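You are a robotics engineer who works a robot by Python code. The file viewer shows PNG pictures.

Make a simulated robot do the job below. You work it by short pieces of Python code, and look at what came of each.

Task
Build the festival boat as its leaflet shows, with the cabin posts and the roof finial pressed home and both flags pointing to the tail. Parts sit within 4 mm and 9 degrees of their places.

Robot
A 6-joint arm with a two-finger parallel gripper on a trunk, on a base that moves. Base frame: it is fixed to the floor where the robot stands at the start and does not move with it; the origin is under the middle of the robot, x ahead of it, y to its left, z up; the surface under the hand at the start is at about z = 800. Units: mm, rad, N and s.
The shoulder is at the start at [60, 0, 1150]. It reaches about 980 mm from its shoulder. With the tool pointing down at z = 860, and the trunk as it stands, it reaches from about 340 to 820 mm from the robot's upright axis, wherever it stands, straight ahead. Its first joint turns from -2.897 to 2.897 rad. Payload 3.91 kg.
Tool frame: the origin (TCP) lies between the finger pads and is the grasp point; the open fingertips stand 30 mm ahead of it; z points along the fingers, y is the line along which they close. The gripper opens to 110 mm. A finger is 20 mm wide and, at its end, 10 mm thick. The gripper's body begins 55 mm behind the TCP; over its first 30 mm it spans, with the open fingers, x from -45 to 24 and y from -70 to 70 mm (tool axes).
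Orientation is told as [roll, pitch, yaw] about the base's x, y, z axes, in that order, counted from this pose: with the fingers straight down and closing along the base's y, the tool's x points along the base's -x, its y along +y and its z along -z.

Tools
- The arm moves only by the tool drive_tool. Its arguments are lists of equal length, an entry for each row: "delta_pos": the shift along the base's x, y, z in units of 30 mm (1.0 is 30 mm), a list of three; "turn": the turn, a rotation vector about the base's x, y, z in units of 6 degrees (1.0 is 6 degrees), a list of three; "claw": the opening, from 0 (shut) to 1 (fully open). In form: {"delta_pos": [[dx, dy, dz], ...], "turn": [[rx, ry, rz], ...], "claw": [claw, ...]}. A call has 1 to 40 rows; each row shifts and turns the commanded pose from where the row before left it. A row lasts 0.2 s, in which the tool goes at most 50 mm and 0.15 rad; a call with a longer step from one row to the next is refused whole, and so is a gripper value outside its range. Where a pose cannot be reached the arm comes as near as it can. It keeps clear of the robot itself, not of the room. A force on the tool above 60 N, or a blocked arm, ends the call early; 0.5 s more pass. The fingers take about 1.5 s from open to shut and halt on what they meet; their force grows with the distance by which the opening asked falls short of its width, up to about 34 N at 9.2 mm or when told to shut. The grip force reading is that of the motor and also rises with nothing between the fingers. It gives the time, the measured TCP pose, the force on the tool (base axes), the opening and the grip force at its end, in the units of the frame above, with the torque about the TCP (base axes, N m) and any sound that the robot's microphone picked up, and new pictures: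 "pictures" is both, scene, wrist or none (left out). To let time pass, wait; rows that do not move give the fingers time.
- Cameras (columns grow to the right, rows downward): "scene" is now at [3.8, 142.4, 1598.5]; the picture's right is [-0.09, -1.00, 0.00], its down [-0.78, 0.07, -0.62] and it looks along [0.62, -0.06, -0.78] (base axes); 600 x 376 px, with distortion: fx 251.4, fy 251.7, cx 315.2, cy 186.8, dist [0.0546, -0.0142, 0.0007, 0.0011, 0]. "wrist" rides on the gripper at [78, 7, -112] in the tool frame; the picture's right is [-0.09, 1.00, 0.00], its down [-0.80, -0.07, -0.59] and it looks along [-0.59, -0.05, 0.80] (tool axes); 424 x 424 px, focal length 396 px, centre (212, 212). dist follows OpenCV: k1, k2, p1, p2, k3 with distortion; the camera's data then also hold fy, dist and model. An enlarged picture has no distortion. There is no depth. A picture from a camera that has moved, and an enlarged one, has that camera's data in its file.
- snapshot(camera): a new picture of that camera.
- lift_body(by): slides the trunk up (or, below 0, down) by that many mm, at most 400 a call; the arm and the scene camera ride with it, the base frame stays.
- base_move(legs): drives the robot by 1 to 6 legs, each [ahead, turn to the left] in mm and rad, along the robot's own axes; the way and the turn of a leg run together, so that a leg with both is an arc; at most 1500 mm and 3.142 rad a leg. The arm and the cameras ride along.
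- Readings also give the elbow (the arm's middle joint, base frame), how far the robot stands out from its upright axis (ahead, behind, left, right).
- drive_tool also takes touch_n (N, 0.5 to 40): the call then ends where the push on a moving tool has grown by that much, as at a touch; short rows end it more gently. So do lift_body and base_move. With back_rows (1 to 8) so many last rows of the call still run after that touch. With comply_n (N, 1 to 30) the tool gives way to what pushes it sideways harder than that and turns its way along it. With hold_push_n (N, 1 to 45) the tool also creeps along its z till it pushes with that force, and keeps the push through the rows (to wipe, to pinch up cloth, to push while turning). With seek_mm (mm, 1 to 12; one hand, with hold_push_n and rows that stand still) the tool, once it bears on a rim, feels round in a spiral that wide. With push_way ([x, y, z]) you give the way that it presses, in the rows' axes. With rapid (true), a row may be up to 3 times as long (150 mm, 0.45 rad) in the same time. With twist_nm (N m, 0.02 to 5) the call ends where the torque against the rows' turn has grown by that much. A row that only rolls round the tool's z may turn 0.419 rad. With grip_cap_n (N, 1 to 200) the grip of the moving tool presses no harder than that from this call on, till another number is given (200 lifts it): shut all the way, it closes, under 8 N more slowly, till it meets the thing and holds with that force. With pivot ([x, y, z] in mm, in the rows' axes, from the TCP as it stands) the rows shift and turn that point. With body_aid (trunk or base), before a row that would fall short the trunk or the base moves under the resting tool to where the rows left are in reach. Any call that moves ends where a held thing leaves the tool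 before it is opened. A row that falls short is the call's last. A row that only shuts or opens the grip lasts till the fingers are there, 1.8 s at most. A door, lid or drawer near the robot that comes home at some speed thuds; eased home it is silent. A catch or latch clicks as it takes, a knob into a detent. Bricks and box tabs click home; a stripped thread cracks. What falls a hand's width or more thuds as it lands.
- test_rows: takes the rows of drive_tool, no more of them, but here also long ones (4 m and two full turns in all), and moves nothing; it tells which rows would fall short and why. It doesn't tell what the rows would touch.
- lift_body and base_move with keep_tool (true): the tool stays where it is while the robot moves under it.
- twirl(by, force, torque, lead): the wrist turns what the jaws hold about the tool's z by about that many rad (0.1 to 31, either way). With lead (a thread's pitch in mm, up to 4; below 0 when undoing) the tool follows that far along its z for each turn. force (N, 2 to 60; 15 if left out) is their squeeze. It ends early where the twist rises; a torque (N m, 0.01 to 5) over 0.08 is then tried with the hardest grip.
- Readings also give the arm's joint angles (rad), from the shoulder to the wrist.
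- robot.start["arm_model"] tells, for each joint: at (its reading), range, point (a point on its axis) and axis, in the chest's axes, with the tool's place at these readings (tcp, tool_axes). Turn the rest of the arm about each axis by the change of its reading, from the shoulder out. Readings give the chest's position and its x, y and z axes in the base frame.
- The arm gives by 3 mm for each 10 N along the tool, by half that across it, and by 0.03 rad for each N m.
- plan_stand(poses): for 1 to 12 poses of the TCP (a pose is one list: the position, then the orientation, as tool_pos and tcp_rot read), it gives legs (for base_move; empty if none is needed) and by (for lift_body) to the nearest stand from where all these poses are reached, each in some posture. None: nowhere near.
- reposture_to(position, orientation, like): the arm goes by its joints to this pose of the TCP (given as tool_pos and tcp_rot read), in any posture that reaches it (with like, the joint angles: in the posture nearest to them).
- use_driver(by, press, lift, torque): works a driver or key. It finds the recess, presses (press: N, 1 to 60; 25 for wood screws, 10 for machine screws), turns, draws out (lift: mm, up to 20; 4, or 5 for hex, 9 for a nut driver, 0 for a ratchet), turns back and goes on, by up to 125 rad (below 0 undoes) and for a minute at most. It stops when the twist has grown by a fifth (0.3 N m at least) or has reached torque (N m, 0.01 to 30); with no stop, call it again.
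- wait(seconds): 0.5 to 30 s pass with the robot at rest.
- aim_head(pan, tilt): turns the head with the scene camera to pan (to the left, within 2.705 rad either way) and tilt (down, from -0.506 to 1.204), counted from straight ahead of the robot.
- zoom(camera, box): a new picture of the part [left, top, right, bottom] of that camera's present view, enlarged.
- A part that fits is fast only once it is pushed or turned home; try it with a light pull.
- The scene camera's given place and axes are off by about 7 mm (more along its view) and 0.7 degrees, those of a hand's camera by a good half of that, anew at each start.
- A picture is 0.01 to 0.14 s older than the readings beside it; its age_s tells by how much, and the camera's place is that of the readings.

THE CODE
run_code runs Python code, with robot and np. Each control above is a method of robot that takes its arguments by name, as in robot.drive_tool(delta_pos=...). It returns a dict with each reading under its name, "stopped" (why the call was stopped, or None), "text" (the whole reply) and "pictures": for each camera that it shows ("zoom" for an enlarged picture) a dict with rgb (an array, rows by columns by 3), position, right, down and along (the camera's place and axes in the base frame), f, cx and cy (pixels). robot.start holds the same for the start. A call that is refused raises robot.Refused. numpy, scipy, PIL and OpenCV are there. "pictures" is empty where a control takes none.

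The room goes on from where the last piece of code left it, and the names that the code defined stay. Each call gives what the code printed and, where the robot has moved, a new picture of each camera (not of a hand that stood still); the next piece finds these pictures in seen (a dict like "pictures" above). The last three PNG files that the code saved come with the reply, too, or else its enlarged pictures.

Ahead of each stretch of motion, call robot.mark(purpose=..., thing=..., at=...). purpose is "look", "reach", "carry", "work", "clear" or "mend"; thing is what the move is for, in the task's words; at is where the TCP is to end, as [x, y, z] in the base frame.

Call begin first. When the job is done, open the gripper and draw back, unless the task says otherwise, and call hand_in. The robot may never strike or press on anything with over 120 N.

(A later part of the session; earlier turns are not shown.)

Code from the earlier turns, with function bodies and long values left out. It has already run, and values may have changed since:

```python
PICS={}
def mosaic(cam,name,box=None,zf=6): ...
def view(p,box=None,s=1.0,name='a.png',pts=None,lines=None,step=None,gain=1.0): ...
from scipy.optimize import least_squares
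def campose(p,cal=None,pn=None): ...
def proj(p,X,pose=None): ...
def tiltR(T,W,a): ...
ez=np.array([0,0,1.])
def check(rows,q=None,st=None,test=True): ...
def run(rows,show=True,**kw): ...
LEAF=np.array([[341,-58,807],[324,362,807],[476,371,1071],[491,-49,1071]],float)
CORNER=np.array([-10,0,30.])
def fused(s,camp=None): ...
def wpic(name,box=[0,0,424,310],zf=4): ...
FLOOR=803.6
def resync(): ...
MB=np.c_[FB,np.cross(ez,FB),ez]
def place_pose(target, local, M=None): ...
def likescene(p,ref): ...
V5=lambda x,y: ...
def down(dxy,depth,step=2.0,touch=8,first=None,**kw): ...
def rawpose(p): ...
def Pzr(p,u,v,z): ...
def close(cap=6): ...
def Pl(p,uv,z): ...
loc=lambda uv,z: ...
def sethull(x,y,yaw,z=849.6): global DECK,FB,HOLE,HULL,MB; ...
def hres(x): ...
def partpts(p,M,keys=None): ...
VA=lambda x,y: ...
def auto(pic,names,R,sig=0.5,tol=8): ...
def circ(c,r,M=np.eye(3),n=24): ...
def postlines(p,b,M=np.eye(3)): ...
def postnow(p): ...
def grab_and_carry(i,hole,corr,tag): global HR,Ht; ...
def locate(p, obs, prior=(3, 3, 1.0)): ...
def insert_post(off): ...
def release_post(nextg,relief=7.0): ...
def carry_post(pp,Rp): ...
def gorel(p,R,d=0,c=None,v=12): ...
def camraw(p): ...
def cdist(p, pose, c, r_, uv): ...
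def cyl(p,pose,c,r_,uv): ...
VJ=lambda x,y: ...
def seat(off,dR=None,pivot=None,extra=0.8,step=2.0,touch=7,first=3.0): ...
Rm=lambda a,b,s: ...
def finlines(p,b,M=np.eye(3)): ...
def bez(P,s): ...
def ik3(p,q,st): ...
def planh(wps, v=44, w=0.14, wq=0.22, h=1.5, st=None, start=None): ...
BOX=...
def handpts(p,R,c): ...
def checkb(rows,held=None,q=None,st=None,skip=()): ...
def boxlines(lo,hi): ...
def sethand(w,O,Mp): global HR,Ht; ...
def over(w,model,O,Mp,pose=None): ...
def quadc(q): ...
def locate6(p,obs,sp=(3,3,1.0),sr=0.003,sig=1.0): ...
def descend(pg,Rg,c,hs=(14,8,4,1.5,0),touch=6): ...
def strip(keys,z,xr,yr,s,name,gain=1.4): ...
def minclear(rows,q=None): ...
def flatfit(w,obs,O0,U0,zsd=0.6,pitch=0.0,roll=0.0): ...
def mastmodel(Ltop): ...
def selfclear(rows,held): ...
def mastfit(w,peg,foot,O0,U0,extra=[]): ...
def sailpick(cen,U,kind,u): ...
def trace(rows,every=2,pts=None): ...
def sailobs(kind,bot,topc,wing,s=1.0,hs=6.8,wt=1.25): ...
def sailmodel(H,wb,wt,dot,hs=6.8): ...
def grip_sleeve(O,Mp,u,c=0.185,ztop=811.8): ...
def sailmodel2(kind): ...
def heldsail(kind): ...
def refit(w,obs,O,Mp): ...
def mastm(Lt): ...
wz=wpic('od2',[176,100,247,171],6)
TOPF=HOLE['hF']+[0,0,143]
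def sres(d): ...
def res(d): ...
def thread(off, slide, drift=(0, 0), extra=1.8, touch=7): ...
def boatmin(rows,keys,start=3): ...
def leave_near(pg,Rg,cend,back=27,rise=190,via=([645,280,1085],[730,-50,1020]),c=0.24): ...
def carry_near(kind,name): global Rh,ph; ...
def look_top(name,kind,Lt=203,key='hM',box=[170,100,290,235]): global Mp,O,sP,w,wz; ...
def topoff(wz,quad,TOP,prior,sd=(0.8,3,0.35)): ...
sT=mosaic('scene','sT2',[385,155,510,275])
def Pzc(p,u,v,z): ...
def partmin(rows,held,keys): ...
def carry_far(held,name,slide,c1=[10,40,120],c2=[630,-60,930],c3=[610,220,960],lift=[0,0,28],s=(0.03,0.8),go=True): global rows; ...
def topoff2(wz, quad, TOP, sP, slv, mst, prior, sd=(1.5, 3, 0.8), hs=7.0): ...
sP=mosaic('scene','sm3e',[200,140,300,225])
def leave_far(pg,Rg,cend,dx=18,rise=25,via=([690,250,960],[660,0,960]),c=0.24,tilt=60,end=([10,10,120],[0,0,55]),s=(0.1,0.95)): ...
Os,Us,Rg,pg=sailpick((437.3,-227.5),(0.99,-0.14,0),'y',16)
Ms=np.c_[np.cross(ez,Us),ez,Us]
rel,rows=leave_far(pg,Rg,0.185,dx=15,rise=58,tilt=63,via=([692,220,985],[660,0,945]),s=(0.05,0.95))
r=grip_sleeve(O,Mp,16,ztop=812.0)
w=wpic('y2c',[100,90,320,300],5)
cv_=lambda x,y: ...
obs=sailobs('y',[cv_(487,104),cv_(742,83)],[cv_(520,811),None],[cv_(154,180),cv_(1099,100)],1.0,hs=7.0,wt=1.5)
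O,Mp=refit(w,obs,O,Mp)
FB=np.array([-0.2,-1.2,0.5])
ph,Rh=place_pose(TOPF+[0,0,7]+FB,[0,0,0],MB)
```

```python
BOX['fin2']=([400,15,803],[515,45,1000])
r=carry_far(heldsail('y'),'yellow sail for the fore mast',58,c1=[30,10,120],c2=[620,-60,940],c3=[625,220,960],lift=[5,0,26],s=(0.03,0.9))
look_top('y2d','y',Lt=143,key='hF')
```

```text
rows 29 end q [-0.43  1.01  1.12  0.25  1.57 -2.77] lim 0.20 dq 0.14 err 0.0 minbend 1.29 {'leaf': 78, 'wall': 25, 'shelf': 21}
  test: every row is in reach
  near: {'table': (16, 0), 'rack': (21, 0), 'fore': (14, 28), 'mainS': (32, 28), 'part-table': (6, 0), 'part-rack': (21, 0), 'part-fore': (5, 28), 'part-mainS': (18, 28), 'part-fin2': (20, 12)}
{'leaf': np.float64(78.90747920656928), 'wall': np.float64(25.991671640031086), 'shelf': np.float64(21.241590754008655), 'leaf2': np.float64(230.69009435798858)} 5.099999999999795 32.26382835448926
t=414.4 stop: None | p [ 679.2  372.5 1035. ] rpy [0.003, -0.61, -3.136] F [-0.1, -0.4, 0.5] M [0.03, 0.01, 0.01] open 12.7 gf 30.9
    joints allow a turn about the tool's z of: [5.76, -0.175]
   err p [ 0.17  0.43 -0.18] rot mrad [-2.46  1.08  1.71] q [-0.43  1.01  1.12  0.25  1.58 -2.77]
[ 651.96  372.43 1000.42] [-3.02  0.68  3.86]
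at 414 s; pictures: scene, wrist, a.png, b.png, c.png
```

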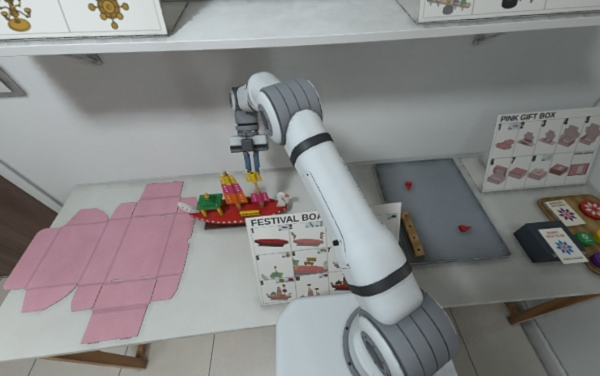

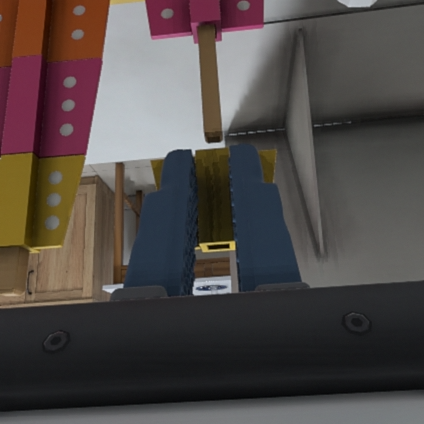

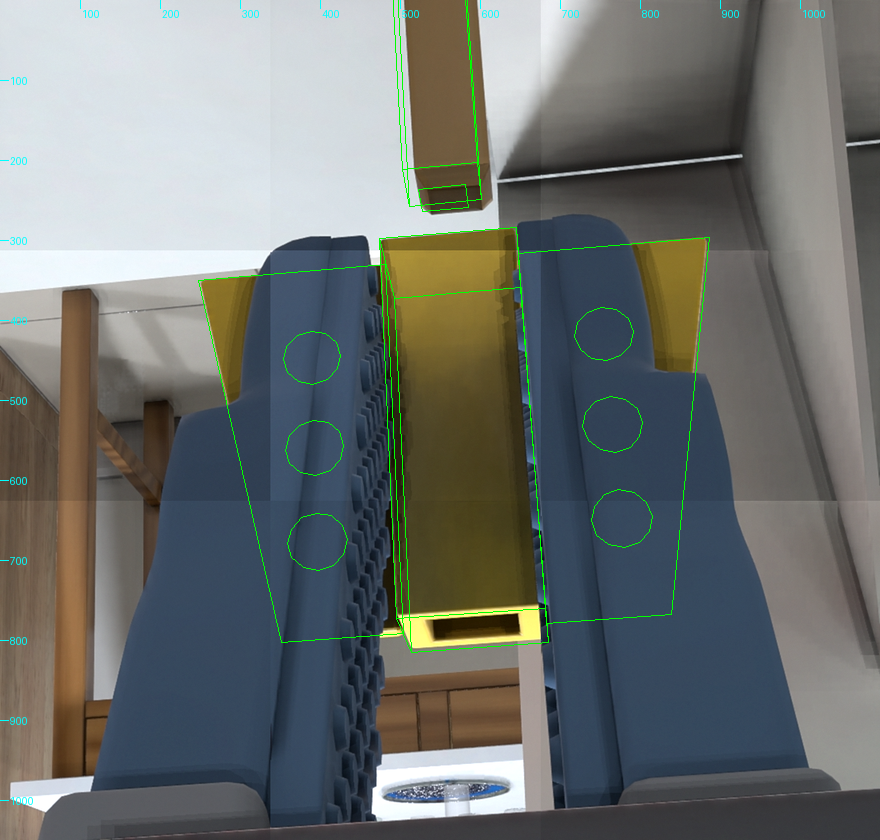

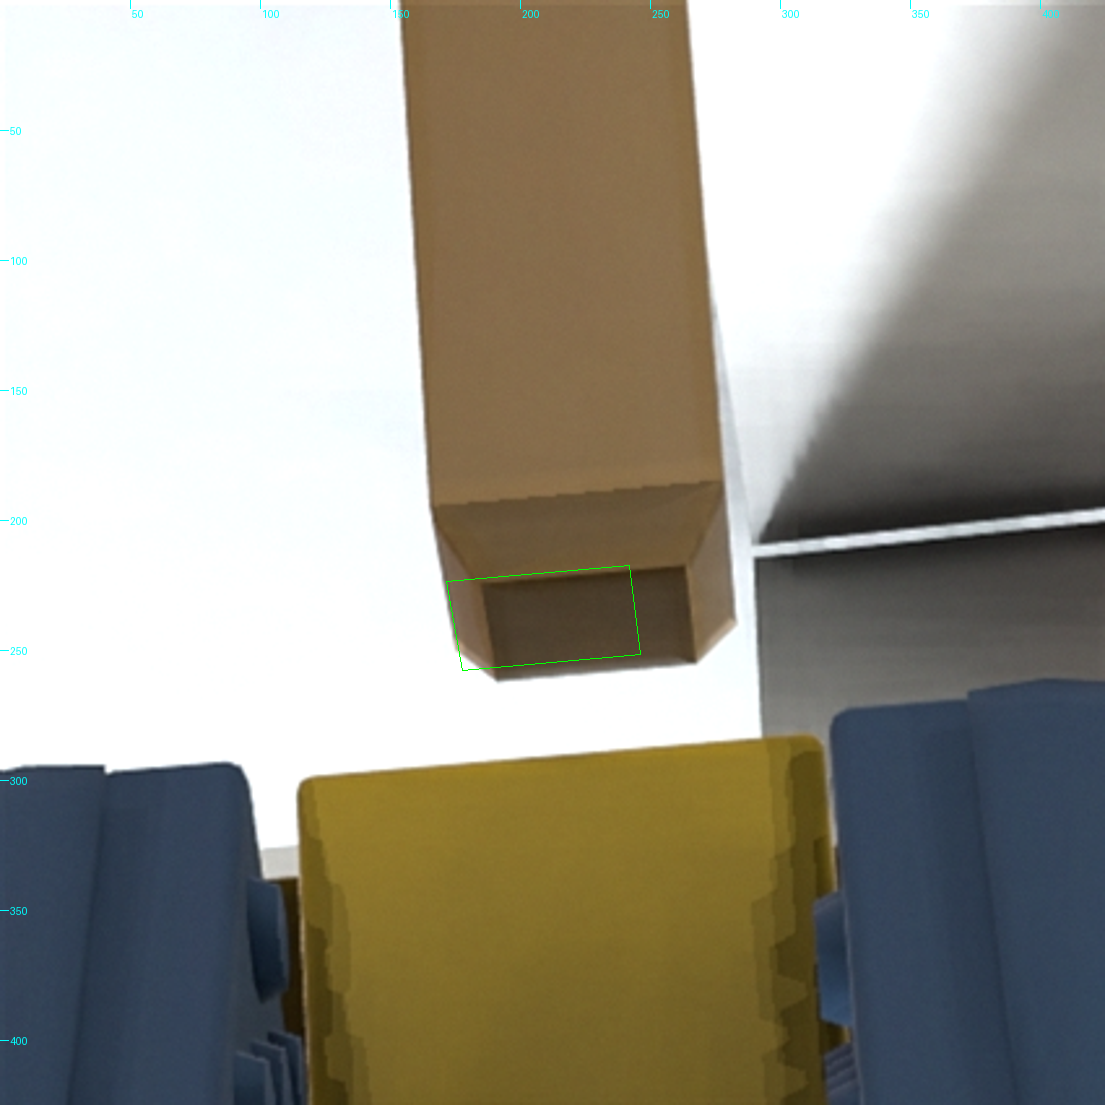

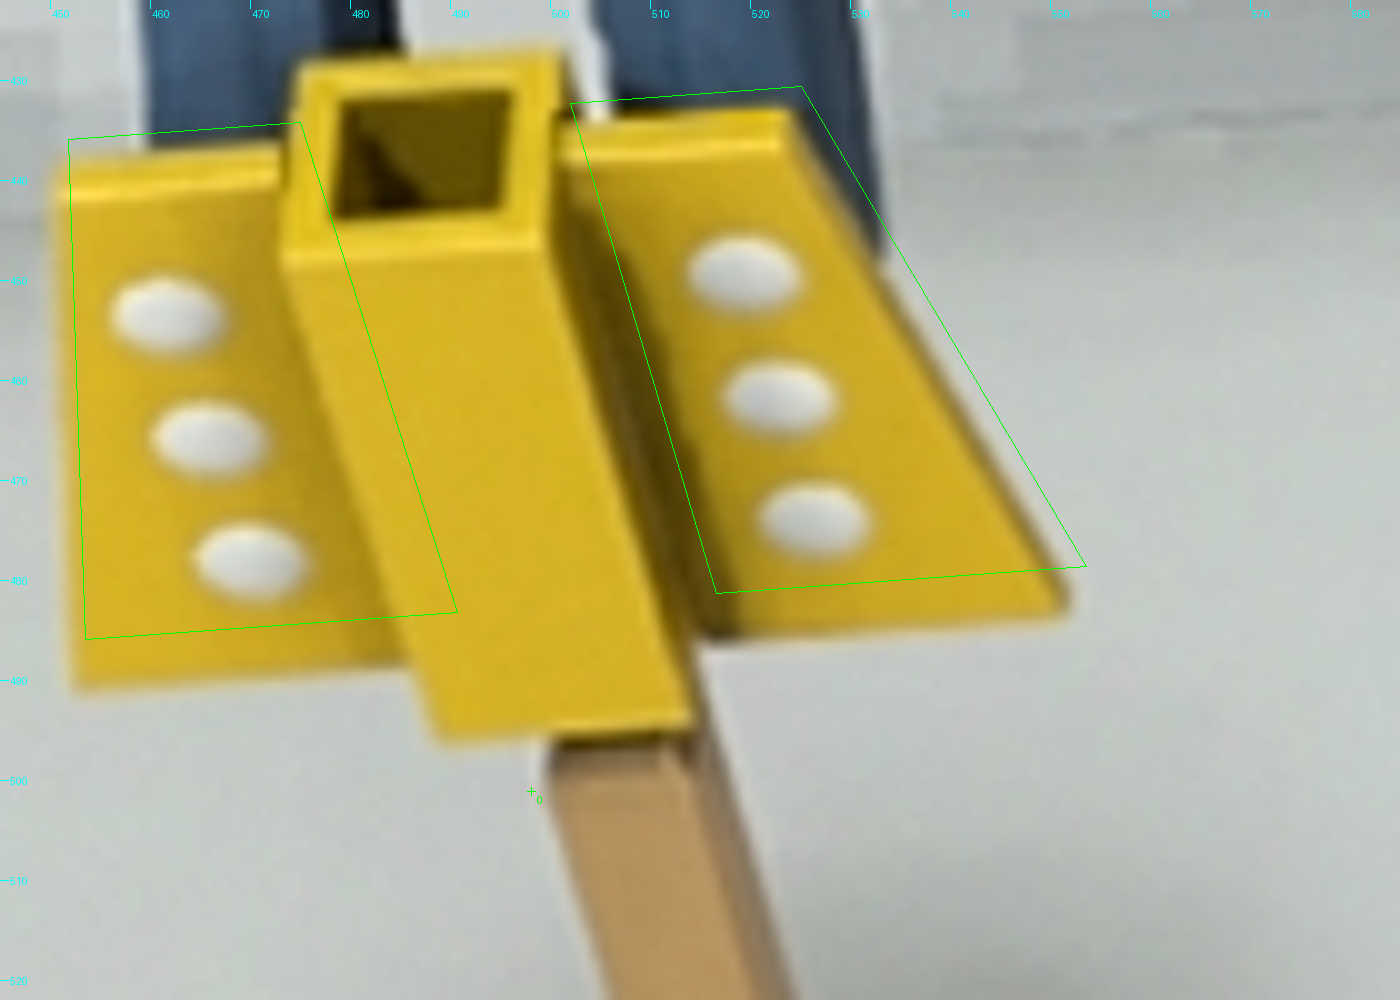

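```python
quad=[(481,583),(686,565),(696,662),(497,681)]
e=topoff2(wz,quad,TOPF,sP,[(488.8,496.5),(514.5,495.0)],[(499.9,501.0),(514,500)],np.array([0.1,1.29,-0.9]))
assert np.abs(e[:2]).max()<2.5
r=thread(-e,58,drift=(0,0))
print(postnow({'state':r}))
w=wpic('y2e',[60,20,380,320],4)
view(w,None,0.8,'a.png',lines=over(w,sailmodel2('y'),*postnow(w)),gain=1.2)
sP=mosaic('scene','sy2e',[200,140,300,225]); likescene(sP,PICS['sD'])
view(sP,None,2,'c.png',gain=1.3)
```

```text
shift [-0.56  1.31 -0.58] res [ 0.3  0.   0.5 -0.  -0.4  0.   0.4] part minus top [-0.75  0.81  7.24]
t=418.2 stop: None | p [679.7 372.2 969.8] rpy [0.003, -0.61, -3.136] F [0.3, 0.1, 3.2] M [-0.04, 0.07, 0.03] open 12.7 gf 30.6
    joints allow a turn about the tool's z of: [5.76, -0.175]
   err p [-0.08  0.94  1.66] rot mrad [-2.46  1.08  1.71] q [-0.43  1.11  1.11  0.25  1.5  -2.79]
   moved [  0.51  -0.84 -65.54] wanted -65.23803061547585
(array([652.45, 371.58, 935.  ]), array([[ 0.01,  1.  ,  0.  ],
       [-1.  ,  0.01,  0.  ],
       [ 0.  , -0.  ,  1.  ]]))
at 418 s; pictures: scene, wrist, a.png, c.png
```

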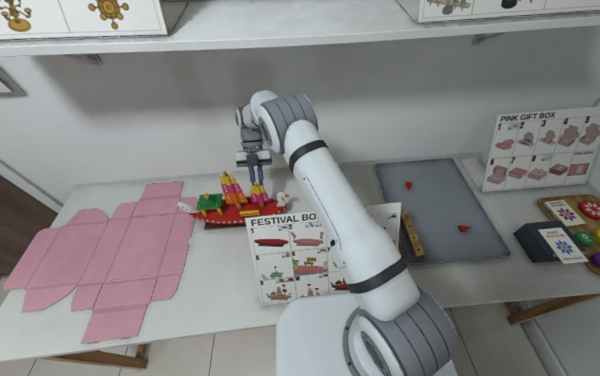

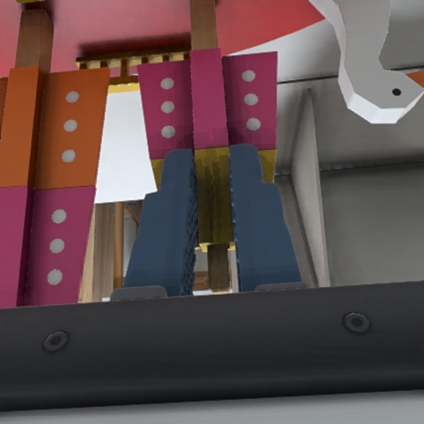

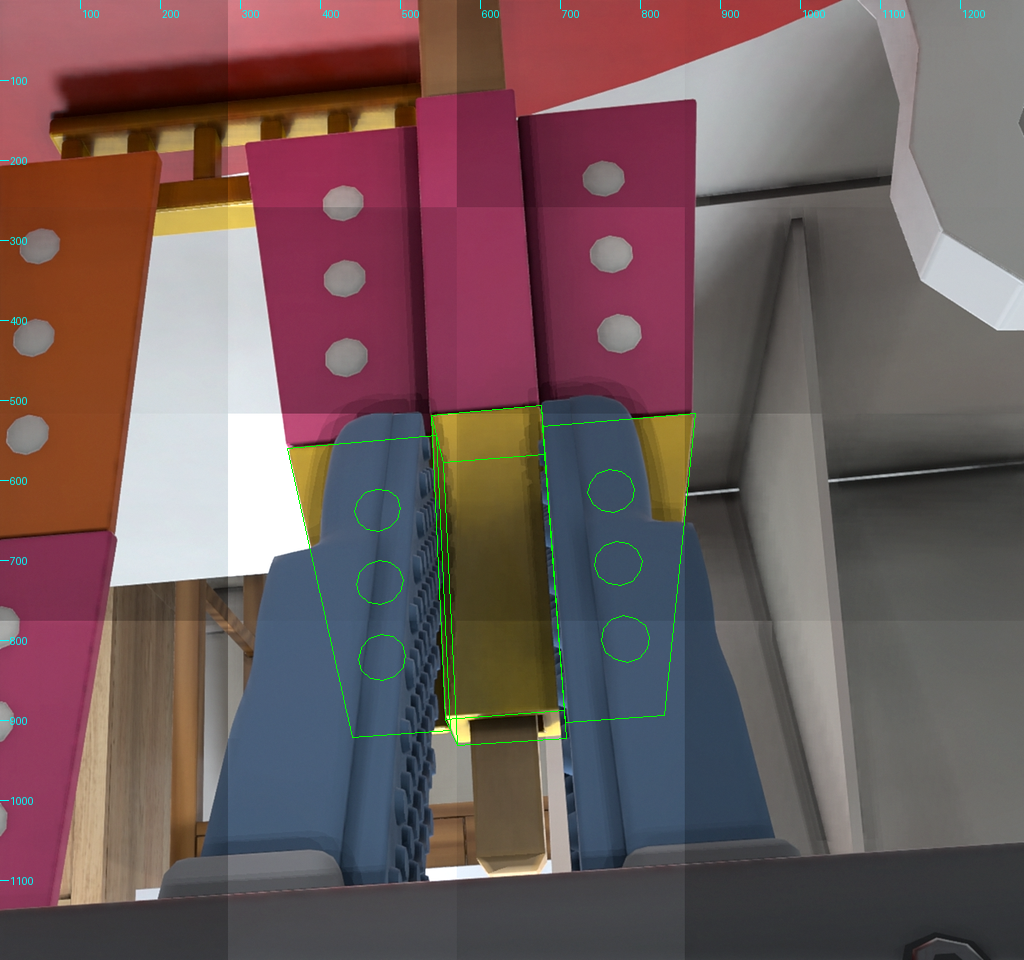

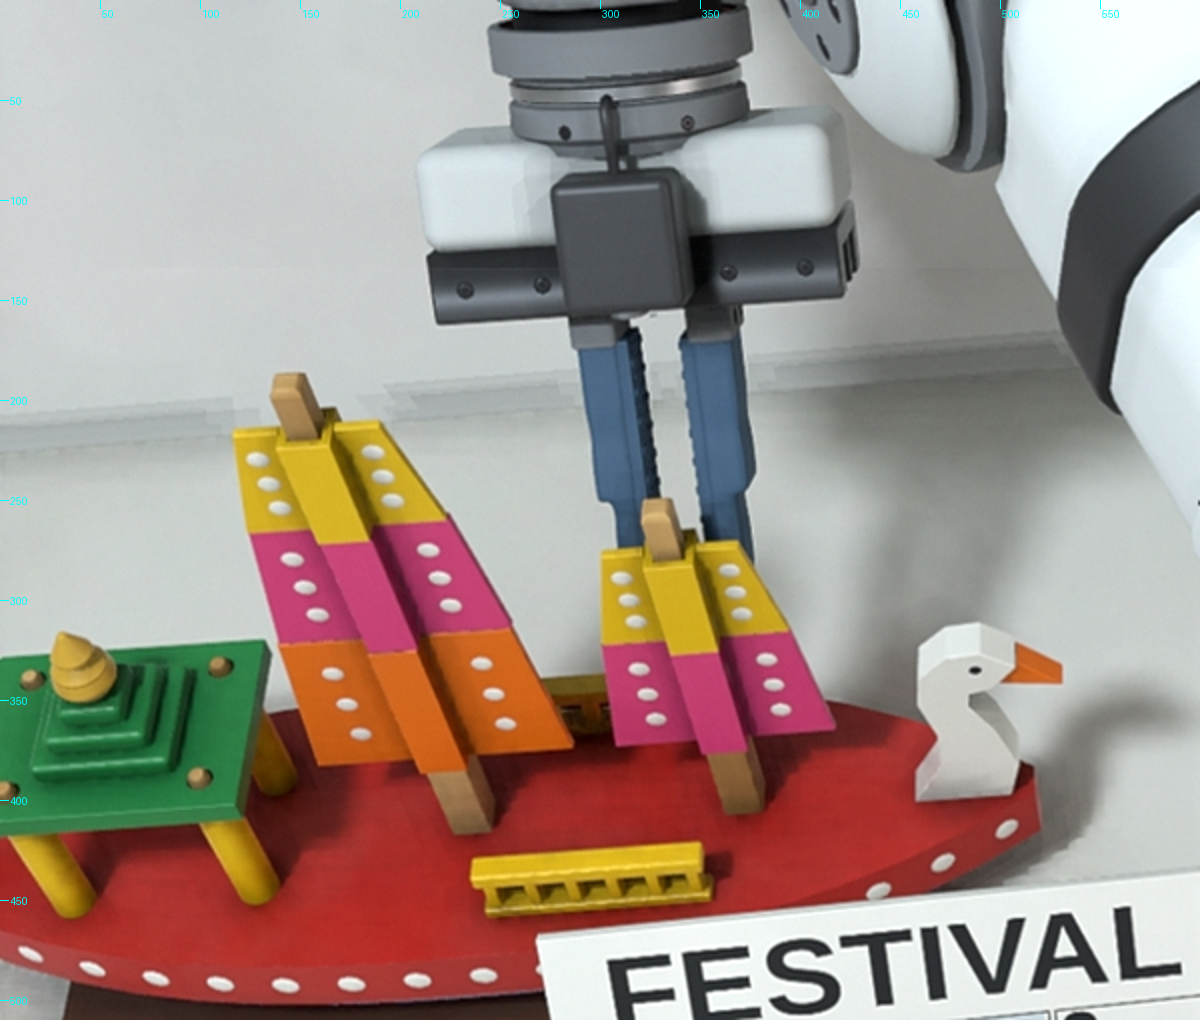

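```python
BOX['foreS']=([645,339,884],[659.5,407,975])
f1=PICS['f1pre']; pose=rawpose(f1)
pts=np.array([(146,381),(274,586),(471,147),(604,342),(355,601),(692,357),(836,946)])/1.5
def mk(x):
    U=np.array([np.cos(x[2]),np.sin(x[2]),0]); return np.array([x[0],x[1],FLOOR+7]),np.c_[np.cross(ez,U),ez,U]
def res(x):
    O,M=mk(x); H,hs,u0,u1,L,ut,tt=x[3:]
    X=np.array([(hs,7,0),(-hs,7,0),(hs,7,H),(-hs,7,H),(-hs,tt,u0),(-hs,tt,u1),(-L,tt,ut)])
    return (proj(f1,O+X@M.T,pose)-pts).ravel()
s=least_squares(res,[515,-345,0.1,20,7,1,22,37,12,1]); print(s.x,s.fun.round(1)); F1=mk(s.x)
view(PICS['f2pre'],None,1.2,'b.png',gain=1.3)
print(PICS['L1']['rgb'].shape)
view(PICS['L1'],None,1.3,'c.png')
```

```text
[ 515.   -347.89    0.1    19.59    6.76    0.92   21.58   37.28   11.25    0.26] [-0.5 -0.1 -0.2 -0.9  0.1  0.4  0.6  0.7  0.5  0.7 -0.5 -0.7 -0.  -0. ]
(749, 1180, 3)
at 418 s; pictures: b.png, c.png
```

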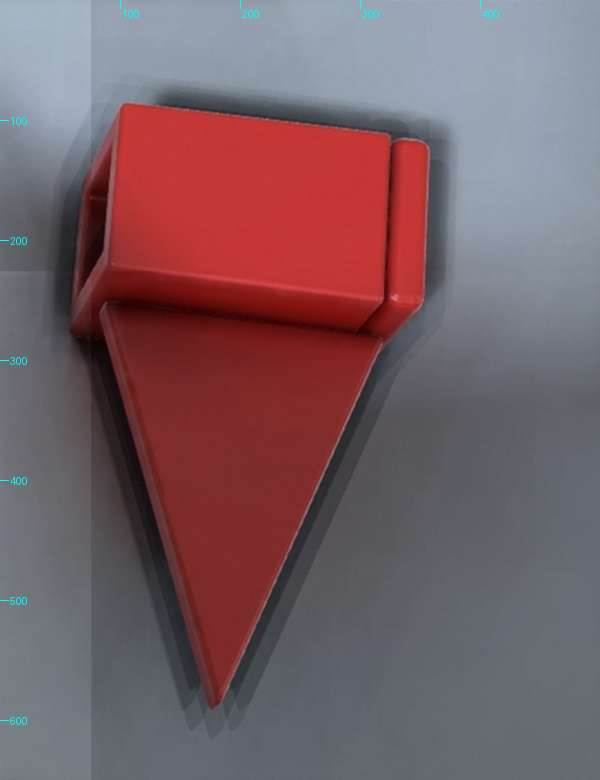

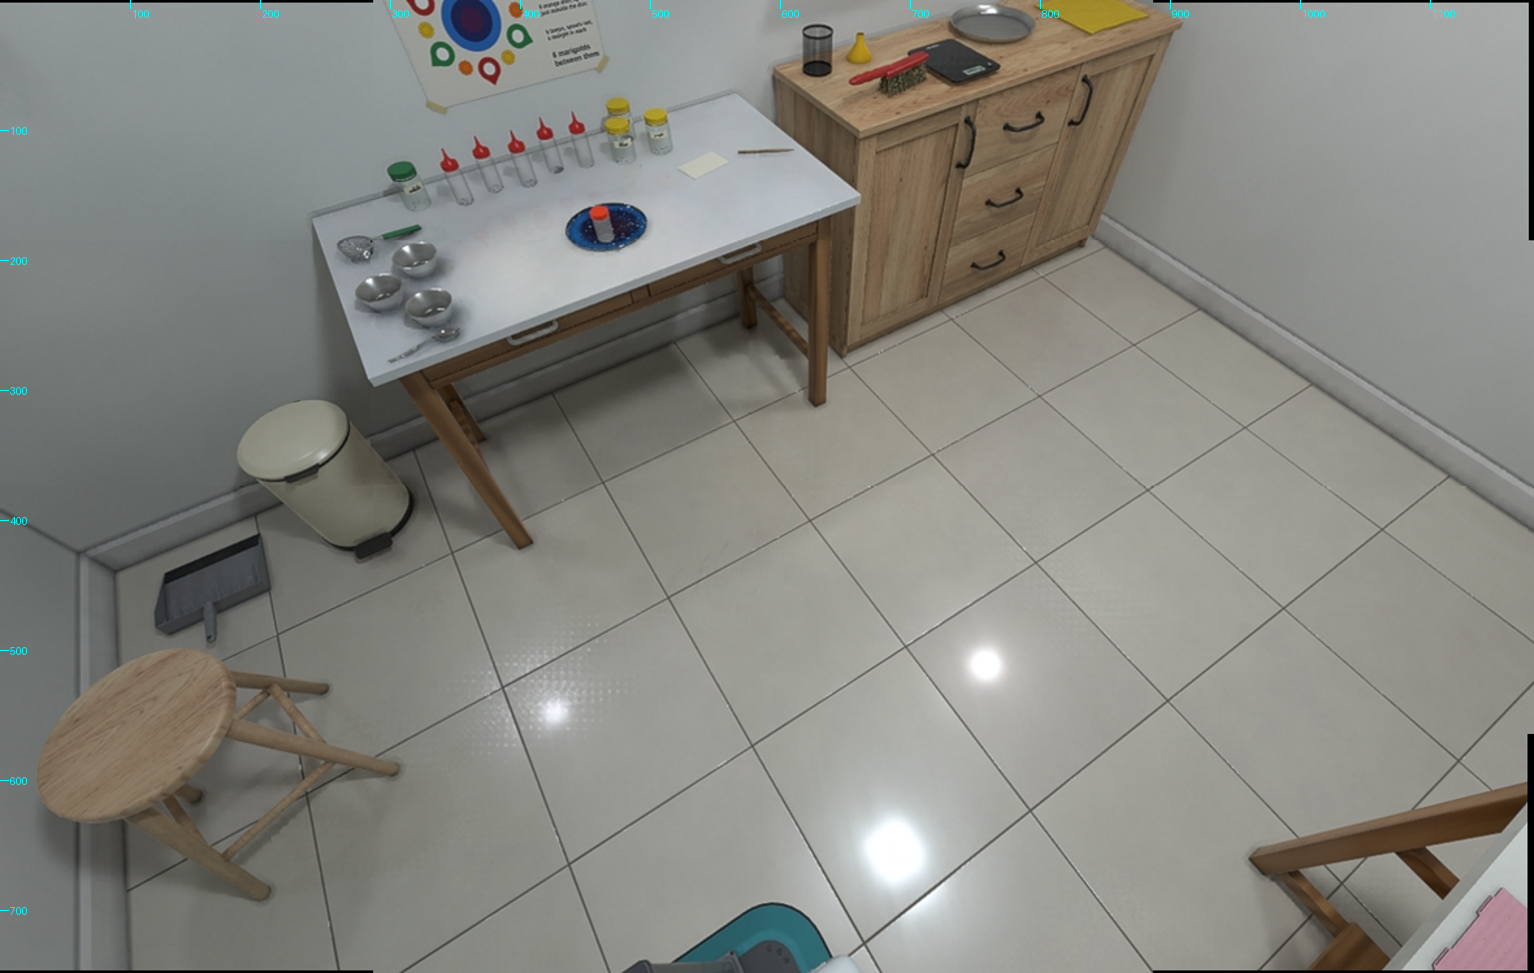

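```python
f2=PICS['f2pre']; pose=rawpose(f2)
pts=np.array([(121,103),(111,264),(391,134),(384,297),(103,304),(383,339),(215,709)])/1.2
s=least_squares(res.__class__(res.__code__,{**globals(),'f1':f2,'pose':pose,'pts':pts}),[748,-211,-1.87,20,7,1,22,37,12,1]); print(s.x,s.fun.round(1)); F2=mk(s.x)
for k in ('s0f','s0a','s0b','s1f','s2a','sD','sR'): print(k,PICS[k]['rgb'].shape,PICS[k]['position'].round())
p=PICS['sD']; uv=proj(p,LEAF); print(uv)
b=[uv[:,0].min()-10,uv[:,1].min()-10,uv[:,0].max()+10,uv[:,1].max()+10]
view(p,b,1.8,'c.png',gain=1.2)
```

```text
[ 746.92 -211.07   -1.85   19.78    6.74    1.13   22.08   37.64   11.21   -0.28] [ 0.8  0.2 -0.8 -0.2 -0.5 -0.2  0.5  0.1 -0.   0.2  0.  -0.2  0.   0. ]
s0f (1123, 1770, 3) [   4.  142. 1598.]
s0a (890, 836, 3) [   4.  142. 1598.]
s0b (633, 1198, 3) [   4.  142. 1598.]
s1f (1123, 1770, 3) [  91.  142. 1632.]
s2a (390, 600, 3) [  91.  142. 1632.]
sD (901, 1851, 3) [ 113.  213. 1632.]
sR (689, 688, 3) [ 113.  213. 1632.]
[[1355.58  881.17]
 [ 552.72  981.68]
 [ 446.93  452.23]
 [1387.44  360.37]]
at 418 s; pictures: c.png
```

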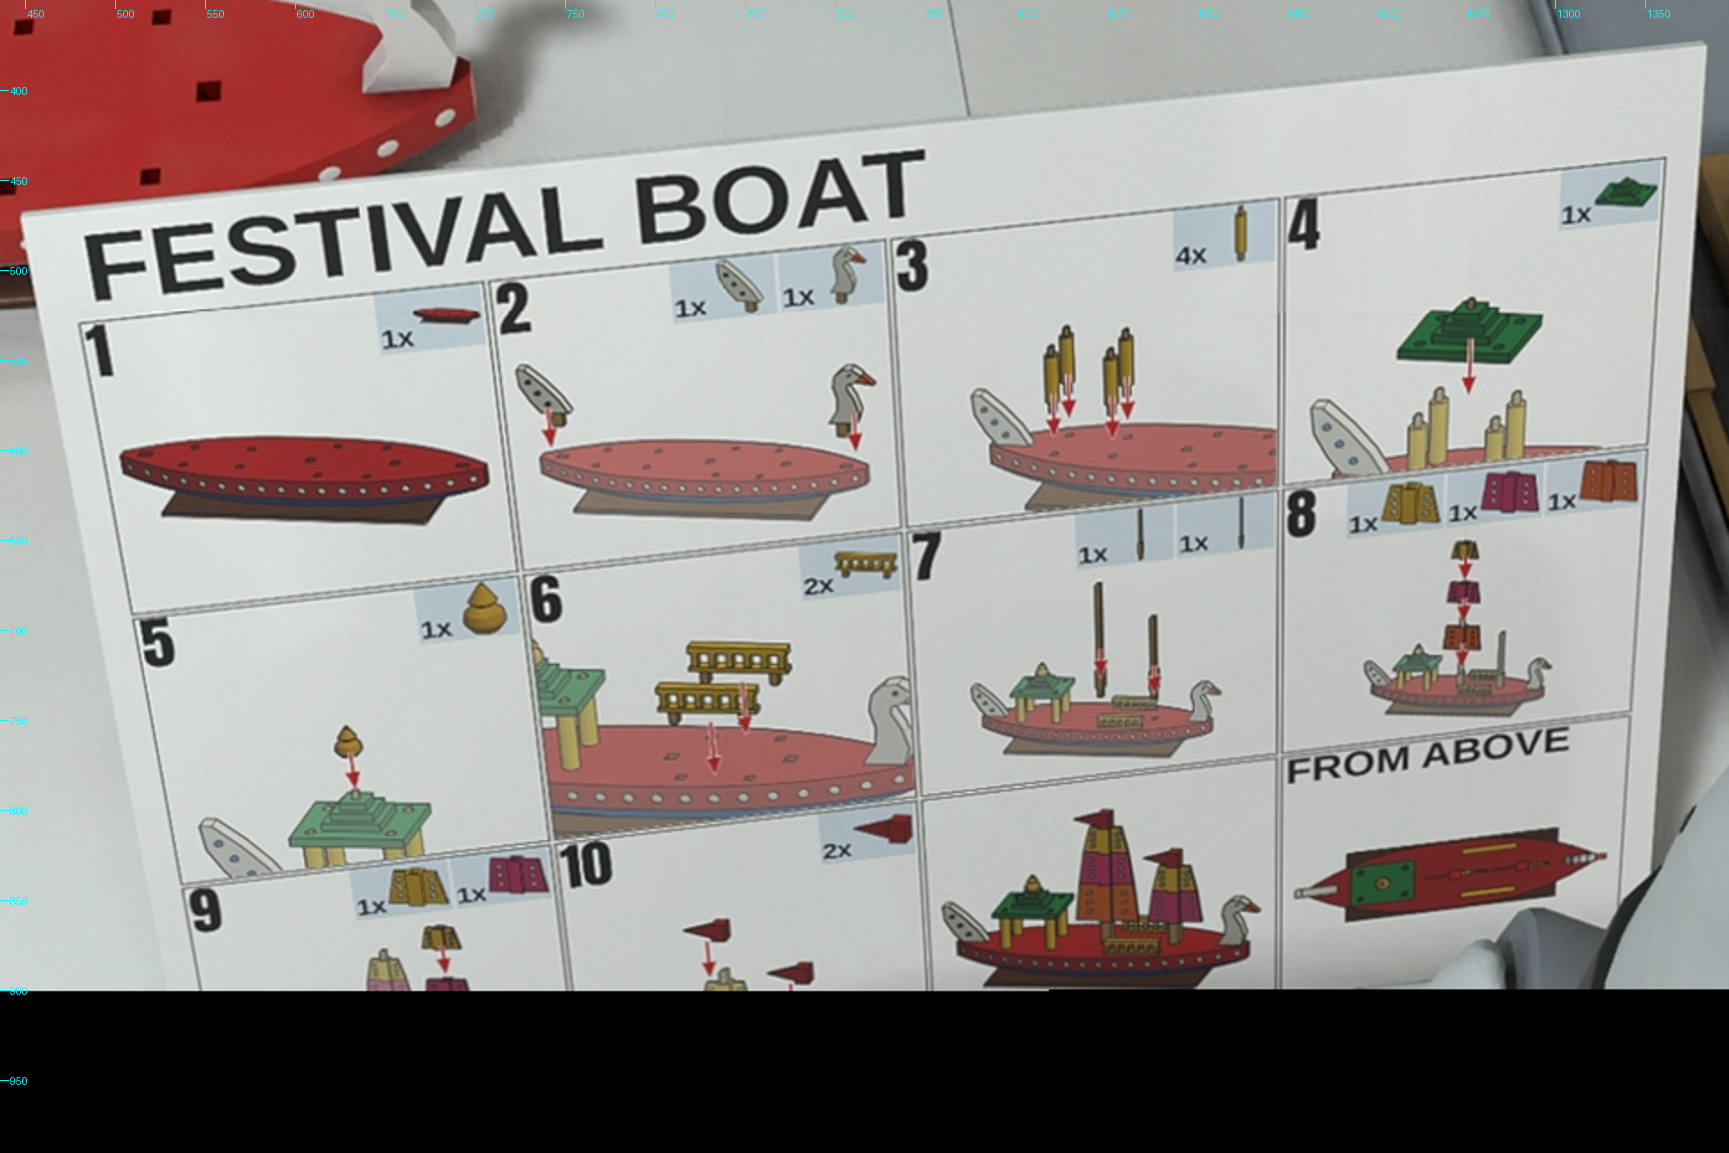

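```python
flagm=boxlines([-7,-7,0],[7,7,20])+boxlines([-7,-7,20],[7,7,23])+[np.array([[-7,1,1],[-37.5,1,11.5],[-7,1,22],[-7,1,1]],float)]
heldflag=[(a,t,u) for a in(-7,7) for t in(-7,7) for u in(0,23)]+[(-37.5,0,11.5),(-22,0,6),(-22,0,17)]
def flagpick(F,u=10,a=57,z=813.0):
    O,M=F; U=M[:,2]; Rg=tiltR(ez,U,a); tb=O+U*u; tb[2]=z; return Rg,tb-Rg@CORNER
view(sT,[410,390,540,480],8,'a.png',gain=1.3,lines=over(sT,flagm,*F1,campose(sT)))
view(sT,[100,140,210,230],8,'b.png',gain=1.3,lines=over(sT,flagm,*F2,campose(sT)))
Rg,pg=flagpick(F1); print(pg)
rel,rows=leave_far(pg,Rg,0.185,dx=15,rise=26,tilt=63,via=([692,220,985],[660,-20,945]),s=(0.05,0.95)); trace(rows,2)
qg=check(rows,test=False); checkb([(pg,Rg,0.185)],q=qg)
```

```text
[ 544.57 -344.97  837.73]
rows 27 end q [ 0.65  1.38  1.03 -0.6   1.58 -0.46] lim 0.21 dq 0.13 err 0.0 minbend 1.40 {'wall': 20, 'shelf': 32}
  test: every row is in reach
  near: {'head': (33, 0), 'table': (32, 26), 'main': (26, 0), 'fore': (6, 0), 'mainS': (20, 0), 'foreS': (0, 0)}
boat 15.920840488460353 {'leaf': np.float64(111.07147443303427), 'wall': np.float64(20.346992356234978), 'shelf': np.float64(32.070941773244), 'leaf2': np.float64(118.11198859527397)}
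0 [683. 371. 974.] [-0.55 -0.   -0.83] [ 0.24  1.48 -2.79] {'wall': 25, 'fore': 6, 'main': 26, 'head': 33, 'mainS': 20, 'foreS': 0} 
2 [694. 364. 995.] [-0.47 -0.01 -0.88] [ 0.2   1.4  -2.76] {'wall': 20, 'shelf': 39, 'fore': 14, 'main': 37, 'mainS': 34, 'foreS': 12} 
4 [695. 325. 996.] [-0.47 -0.07 -0.88] [ 0.12  1.41 -2.55] {'wall': 23, 'shelf': 34, 'fore': 29, 'foreS': 16} 
6 [691. 276. 992.] [-0.5  -0.15 -0.85] [ 0.04  1.43 -2.31] {'wall': 29, 'shelf': 32, 'head': 38} 
8 [684. 218. 986.] [-0.55 -0.21 -0.81] [-0.04  1.45 -2.08] {'wall': 28, 'shelf': 33, 'head': 37} 
10 [673. 151. 978.] [-0.61 -0.24 -0.76] [-0.11  1.47 -1.87] {'wall': 28, 'shelf': 36} 
12 [660.  77. 970.] [-0.67 -0.24 -0.7 ] [-0.18  1.49 -1.66] {'wall': 31, 'shelf': 35} 
14 [644.  -1. 962.] [-0.73 -0.22 -0.65] [-0.25  1.5  -1.47] {'wall': 38, 'shelf': 39} 
16 [625. -80. 955.] [-0.77 -0.17 -0.62] [-0.32  1.52 -1.27] {} 
18 [ 605. -158.  946.] [-0.79 -0.12 -0.59] [-0.39  1.54 -1.08] {} 
20 [ 584. -232.  937.] [-0.81 -0.09 -0.58] [-0.45  1.56 -0.88] {} 
22 [ 563. -295.  924.] [-0.82 -0.08 -0.57] [-0.53  1.57 -0.67] {} 
24 [ 547. -339.  896.] [-0.83 -0.09 -0.55] [-0.59  1.59 -0.48] {} 
26 [ 545. -345.  860.] [-0.83 -0.08 -0.54] [-0.6   1.58 -0.46] {} 
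rows 27 end q [ 0.65  1.38  1.03 -0.6   1.58 -0.46] lim 0.21 dq 0.13 err 0.0 minbend 1.40 {'wall': 20, 'shelf': 32}
  near: {'table': (10, 0)}
at 418 s; pictures: scene, wrist, a.png, b.png
```

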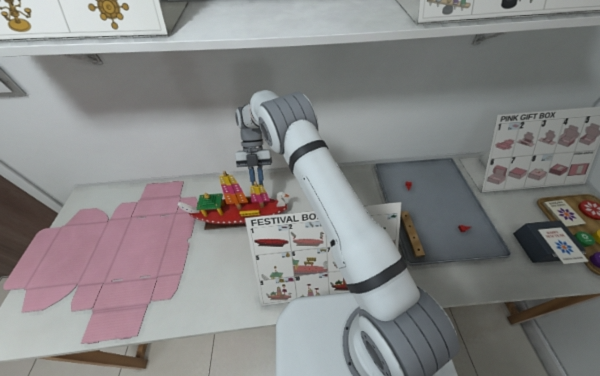

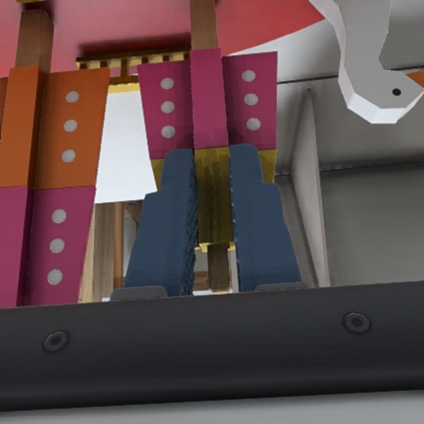

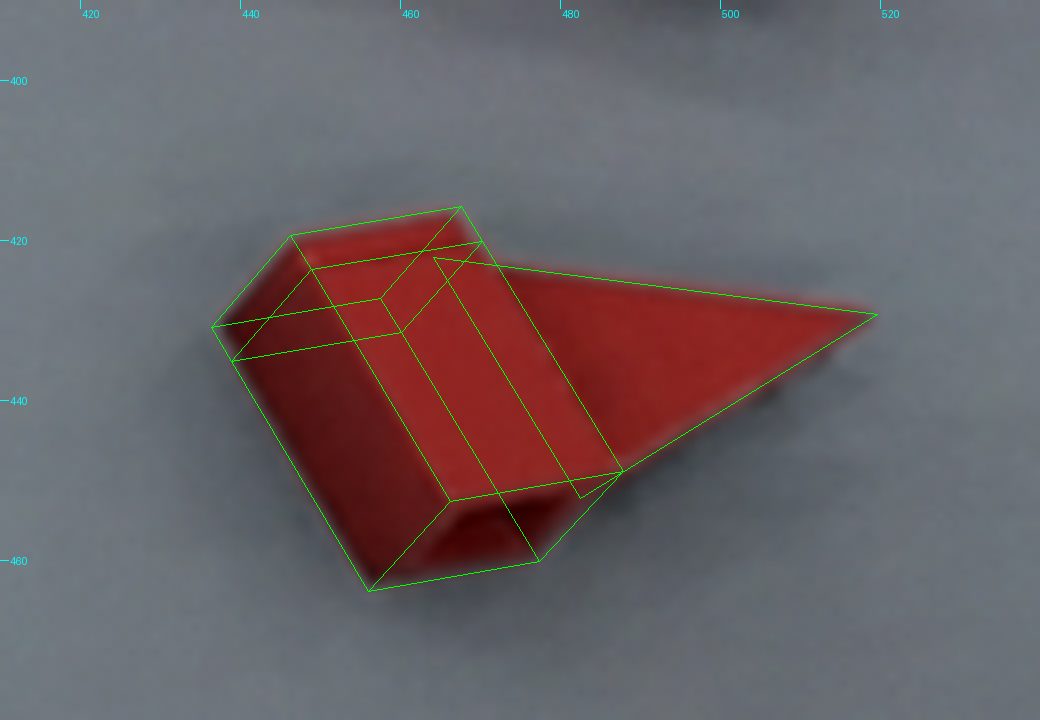

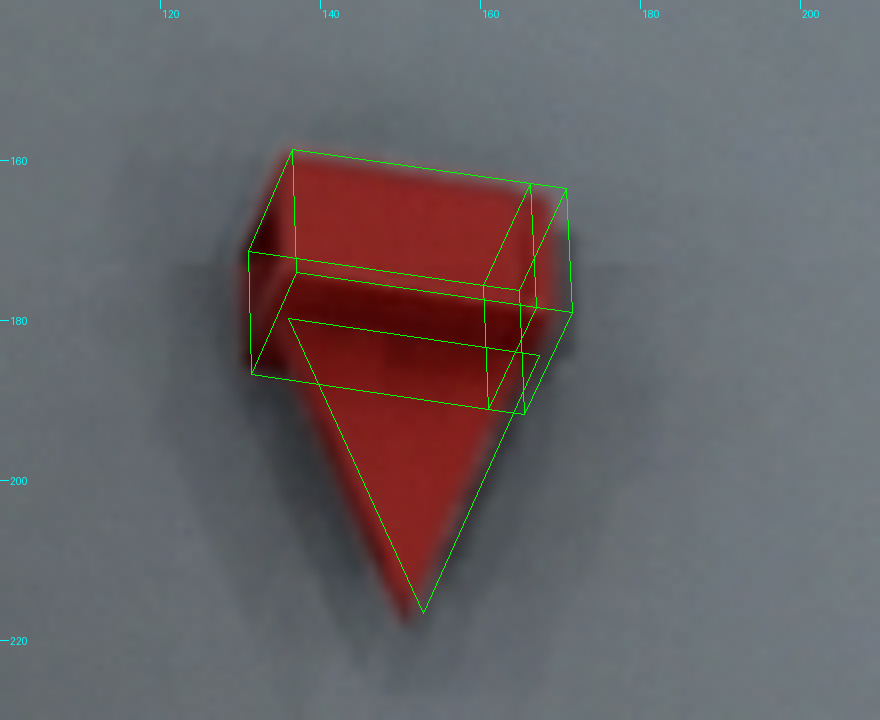

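```python
robot.mark(purpose='clear',thing='yellow sail on the fore mast',at=[float(x) for x in rows[2][0]])
r=run(rel+rows[:3],show=False); print(r['stopped'])
if not r['stopped']:
    robot.mark(purpose='reach',thing='flag for the main mast',at=[float(x) for x in pg])
    r=run(rows[3:])
    w=wpic('g1a',[130,110,290,270],6)
    view(w,None,1.1,'a.png',lines=over(w,flagm,*F1),gain=1.3)
```

```text
None
t=424.9 stop: None | p [ 543.7 -342.5  860.9] rpy [0.011, 0.999, 0.105] F [0.4, -0.3, 0.2] M [0.0, -0.01, -0.03] open 20.8 gf 0.0
    joints allow a turn about the tool's z of: [3.316, -2.443]
   err p [-0.87  2.47  1.17] rot mrad [ 5.52  4.75 -2.36] q [ 0.65  1.38  1.04 -0.59  1.58 -0.46]
at 425 s; pictures: scene, wrist, a.png
```

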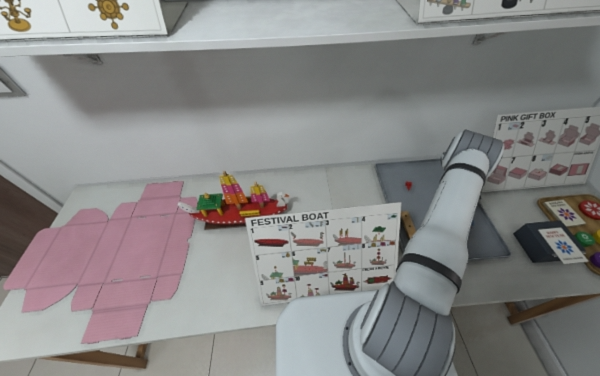

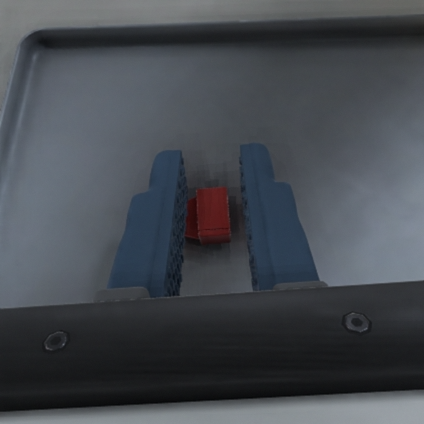

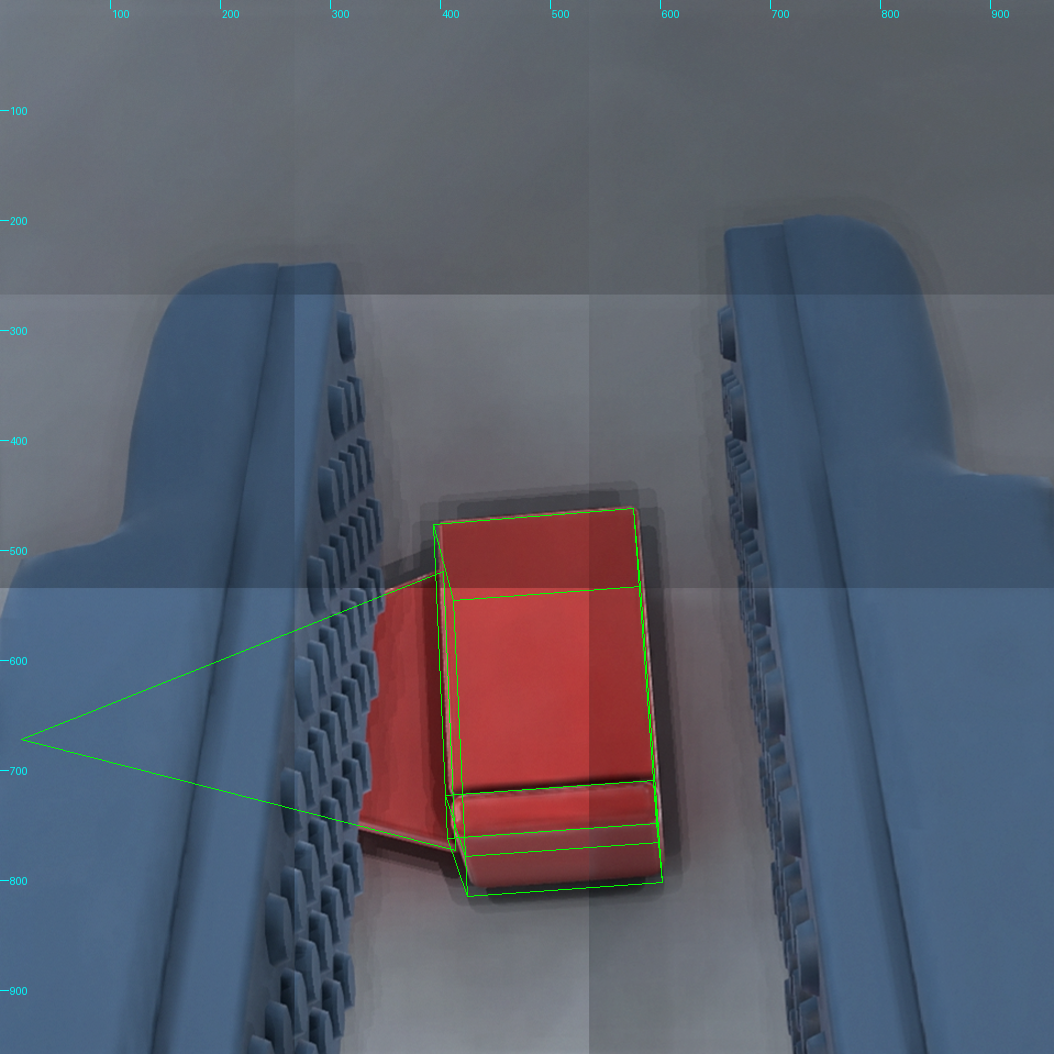

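```python
def flagobs(bot,topc,s=1.0,tip=None,hs=6.9):
    obs=[((a,7,u),np.array(uv)/s) for (a,u),uv in zip([(-hs,0),(hs,0),(-hs,20),(hs,20)],list(bot)+list(topc)) if uv is not None]
    if tip is not None: obs.append(((-37.5,1,11.5),np.array(tip)/s))
    return obs
O,Mp=flatfit(w,flagobs([(439,523),(638,508)],[(451,794),(657,779)],1.1),F1[0],F1[1][:,2],zsd=0.1)
def grip_flag(O,Mp,z=812.9):
    Rg,pg=flagpick((O,Mp),z=z)
    r=descend(pg,Rg,0.185,hs=(15,10,6,3,1.2,0.3,0),touch=2.5)
    pt,Rt=fused(r); cn=Mp.T@(pt+Rt@CORNER-O); print('corner in part frame',cn)
    if 1.4<cn[1]<3.2 and abs(cn[0])<1.8: r=close(6)
    return r
r=grip_flag(O,Mp)
w=wpic('g1c',[120,110,290,270],6)
view(w,None,1.1,'a.png',lines=over(w,flagm,O,Mp),gain=1.4)
```

```text
flatfit [-0.11  0.34  0.   -0.17] res px [ 0.8 -0.3 -0.9 -0.4  0.3  0.2 -0.3  0.5]
t=426.5 stop: None | p [ 545.  -345.6  838. ] rpy [-0.006, 0.992, 0.091] F [-0.3, 0.5, -0.6] M [-0.01, -0.01, -0.01] open 20.8 gf 0.1
    joints allow a turn about the tool's z of: [3.316, -2.443]
   err p [0.07 0.76 1.33] rot mrad [ 2.57  0.73 -2.38] q [ 0.65  1.43  0.99 -0.59  1.57 -0.45]
   off [ 0.35 -0.61  0.54]
corner in part frame [-0.73  2.75 10.4 ]
t=428.2 stop: None | p [ 545.  -345.7  837.6] rpy [-0.006, 0.992, 0.091] F [-0.5, 0.4, 1.1] M [0.0, -0.01, 0.0] open 12.8 gf 31.0
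    mean force: [-0.07, 0.0, 0.84] / joints allow a turn about the tool's z of: [3.316, -2.443]
   err p [0.07 0.66 0.93] rot mrad [ 2.57  0.73 -2.38] q [ 0.65  1.43  0.99 -0.59  1.57 -0.45]
at 428 s; pictures: scene, wrist, a.png
```

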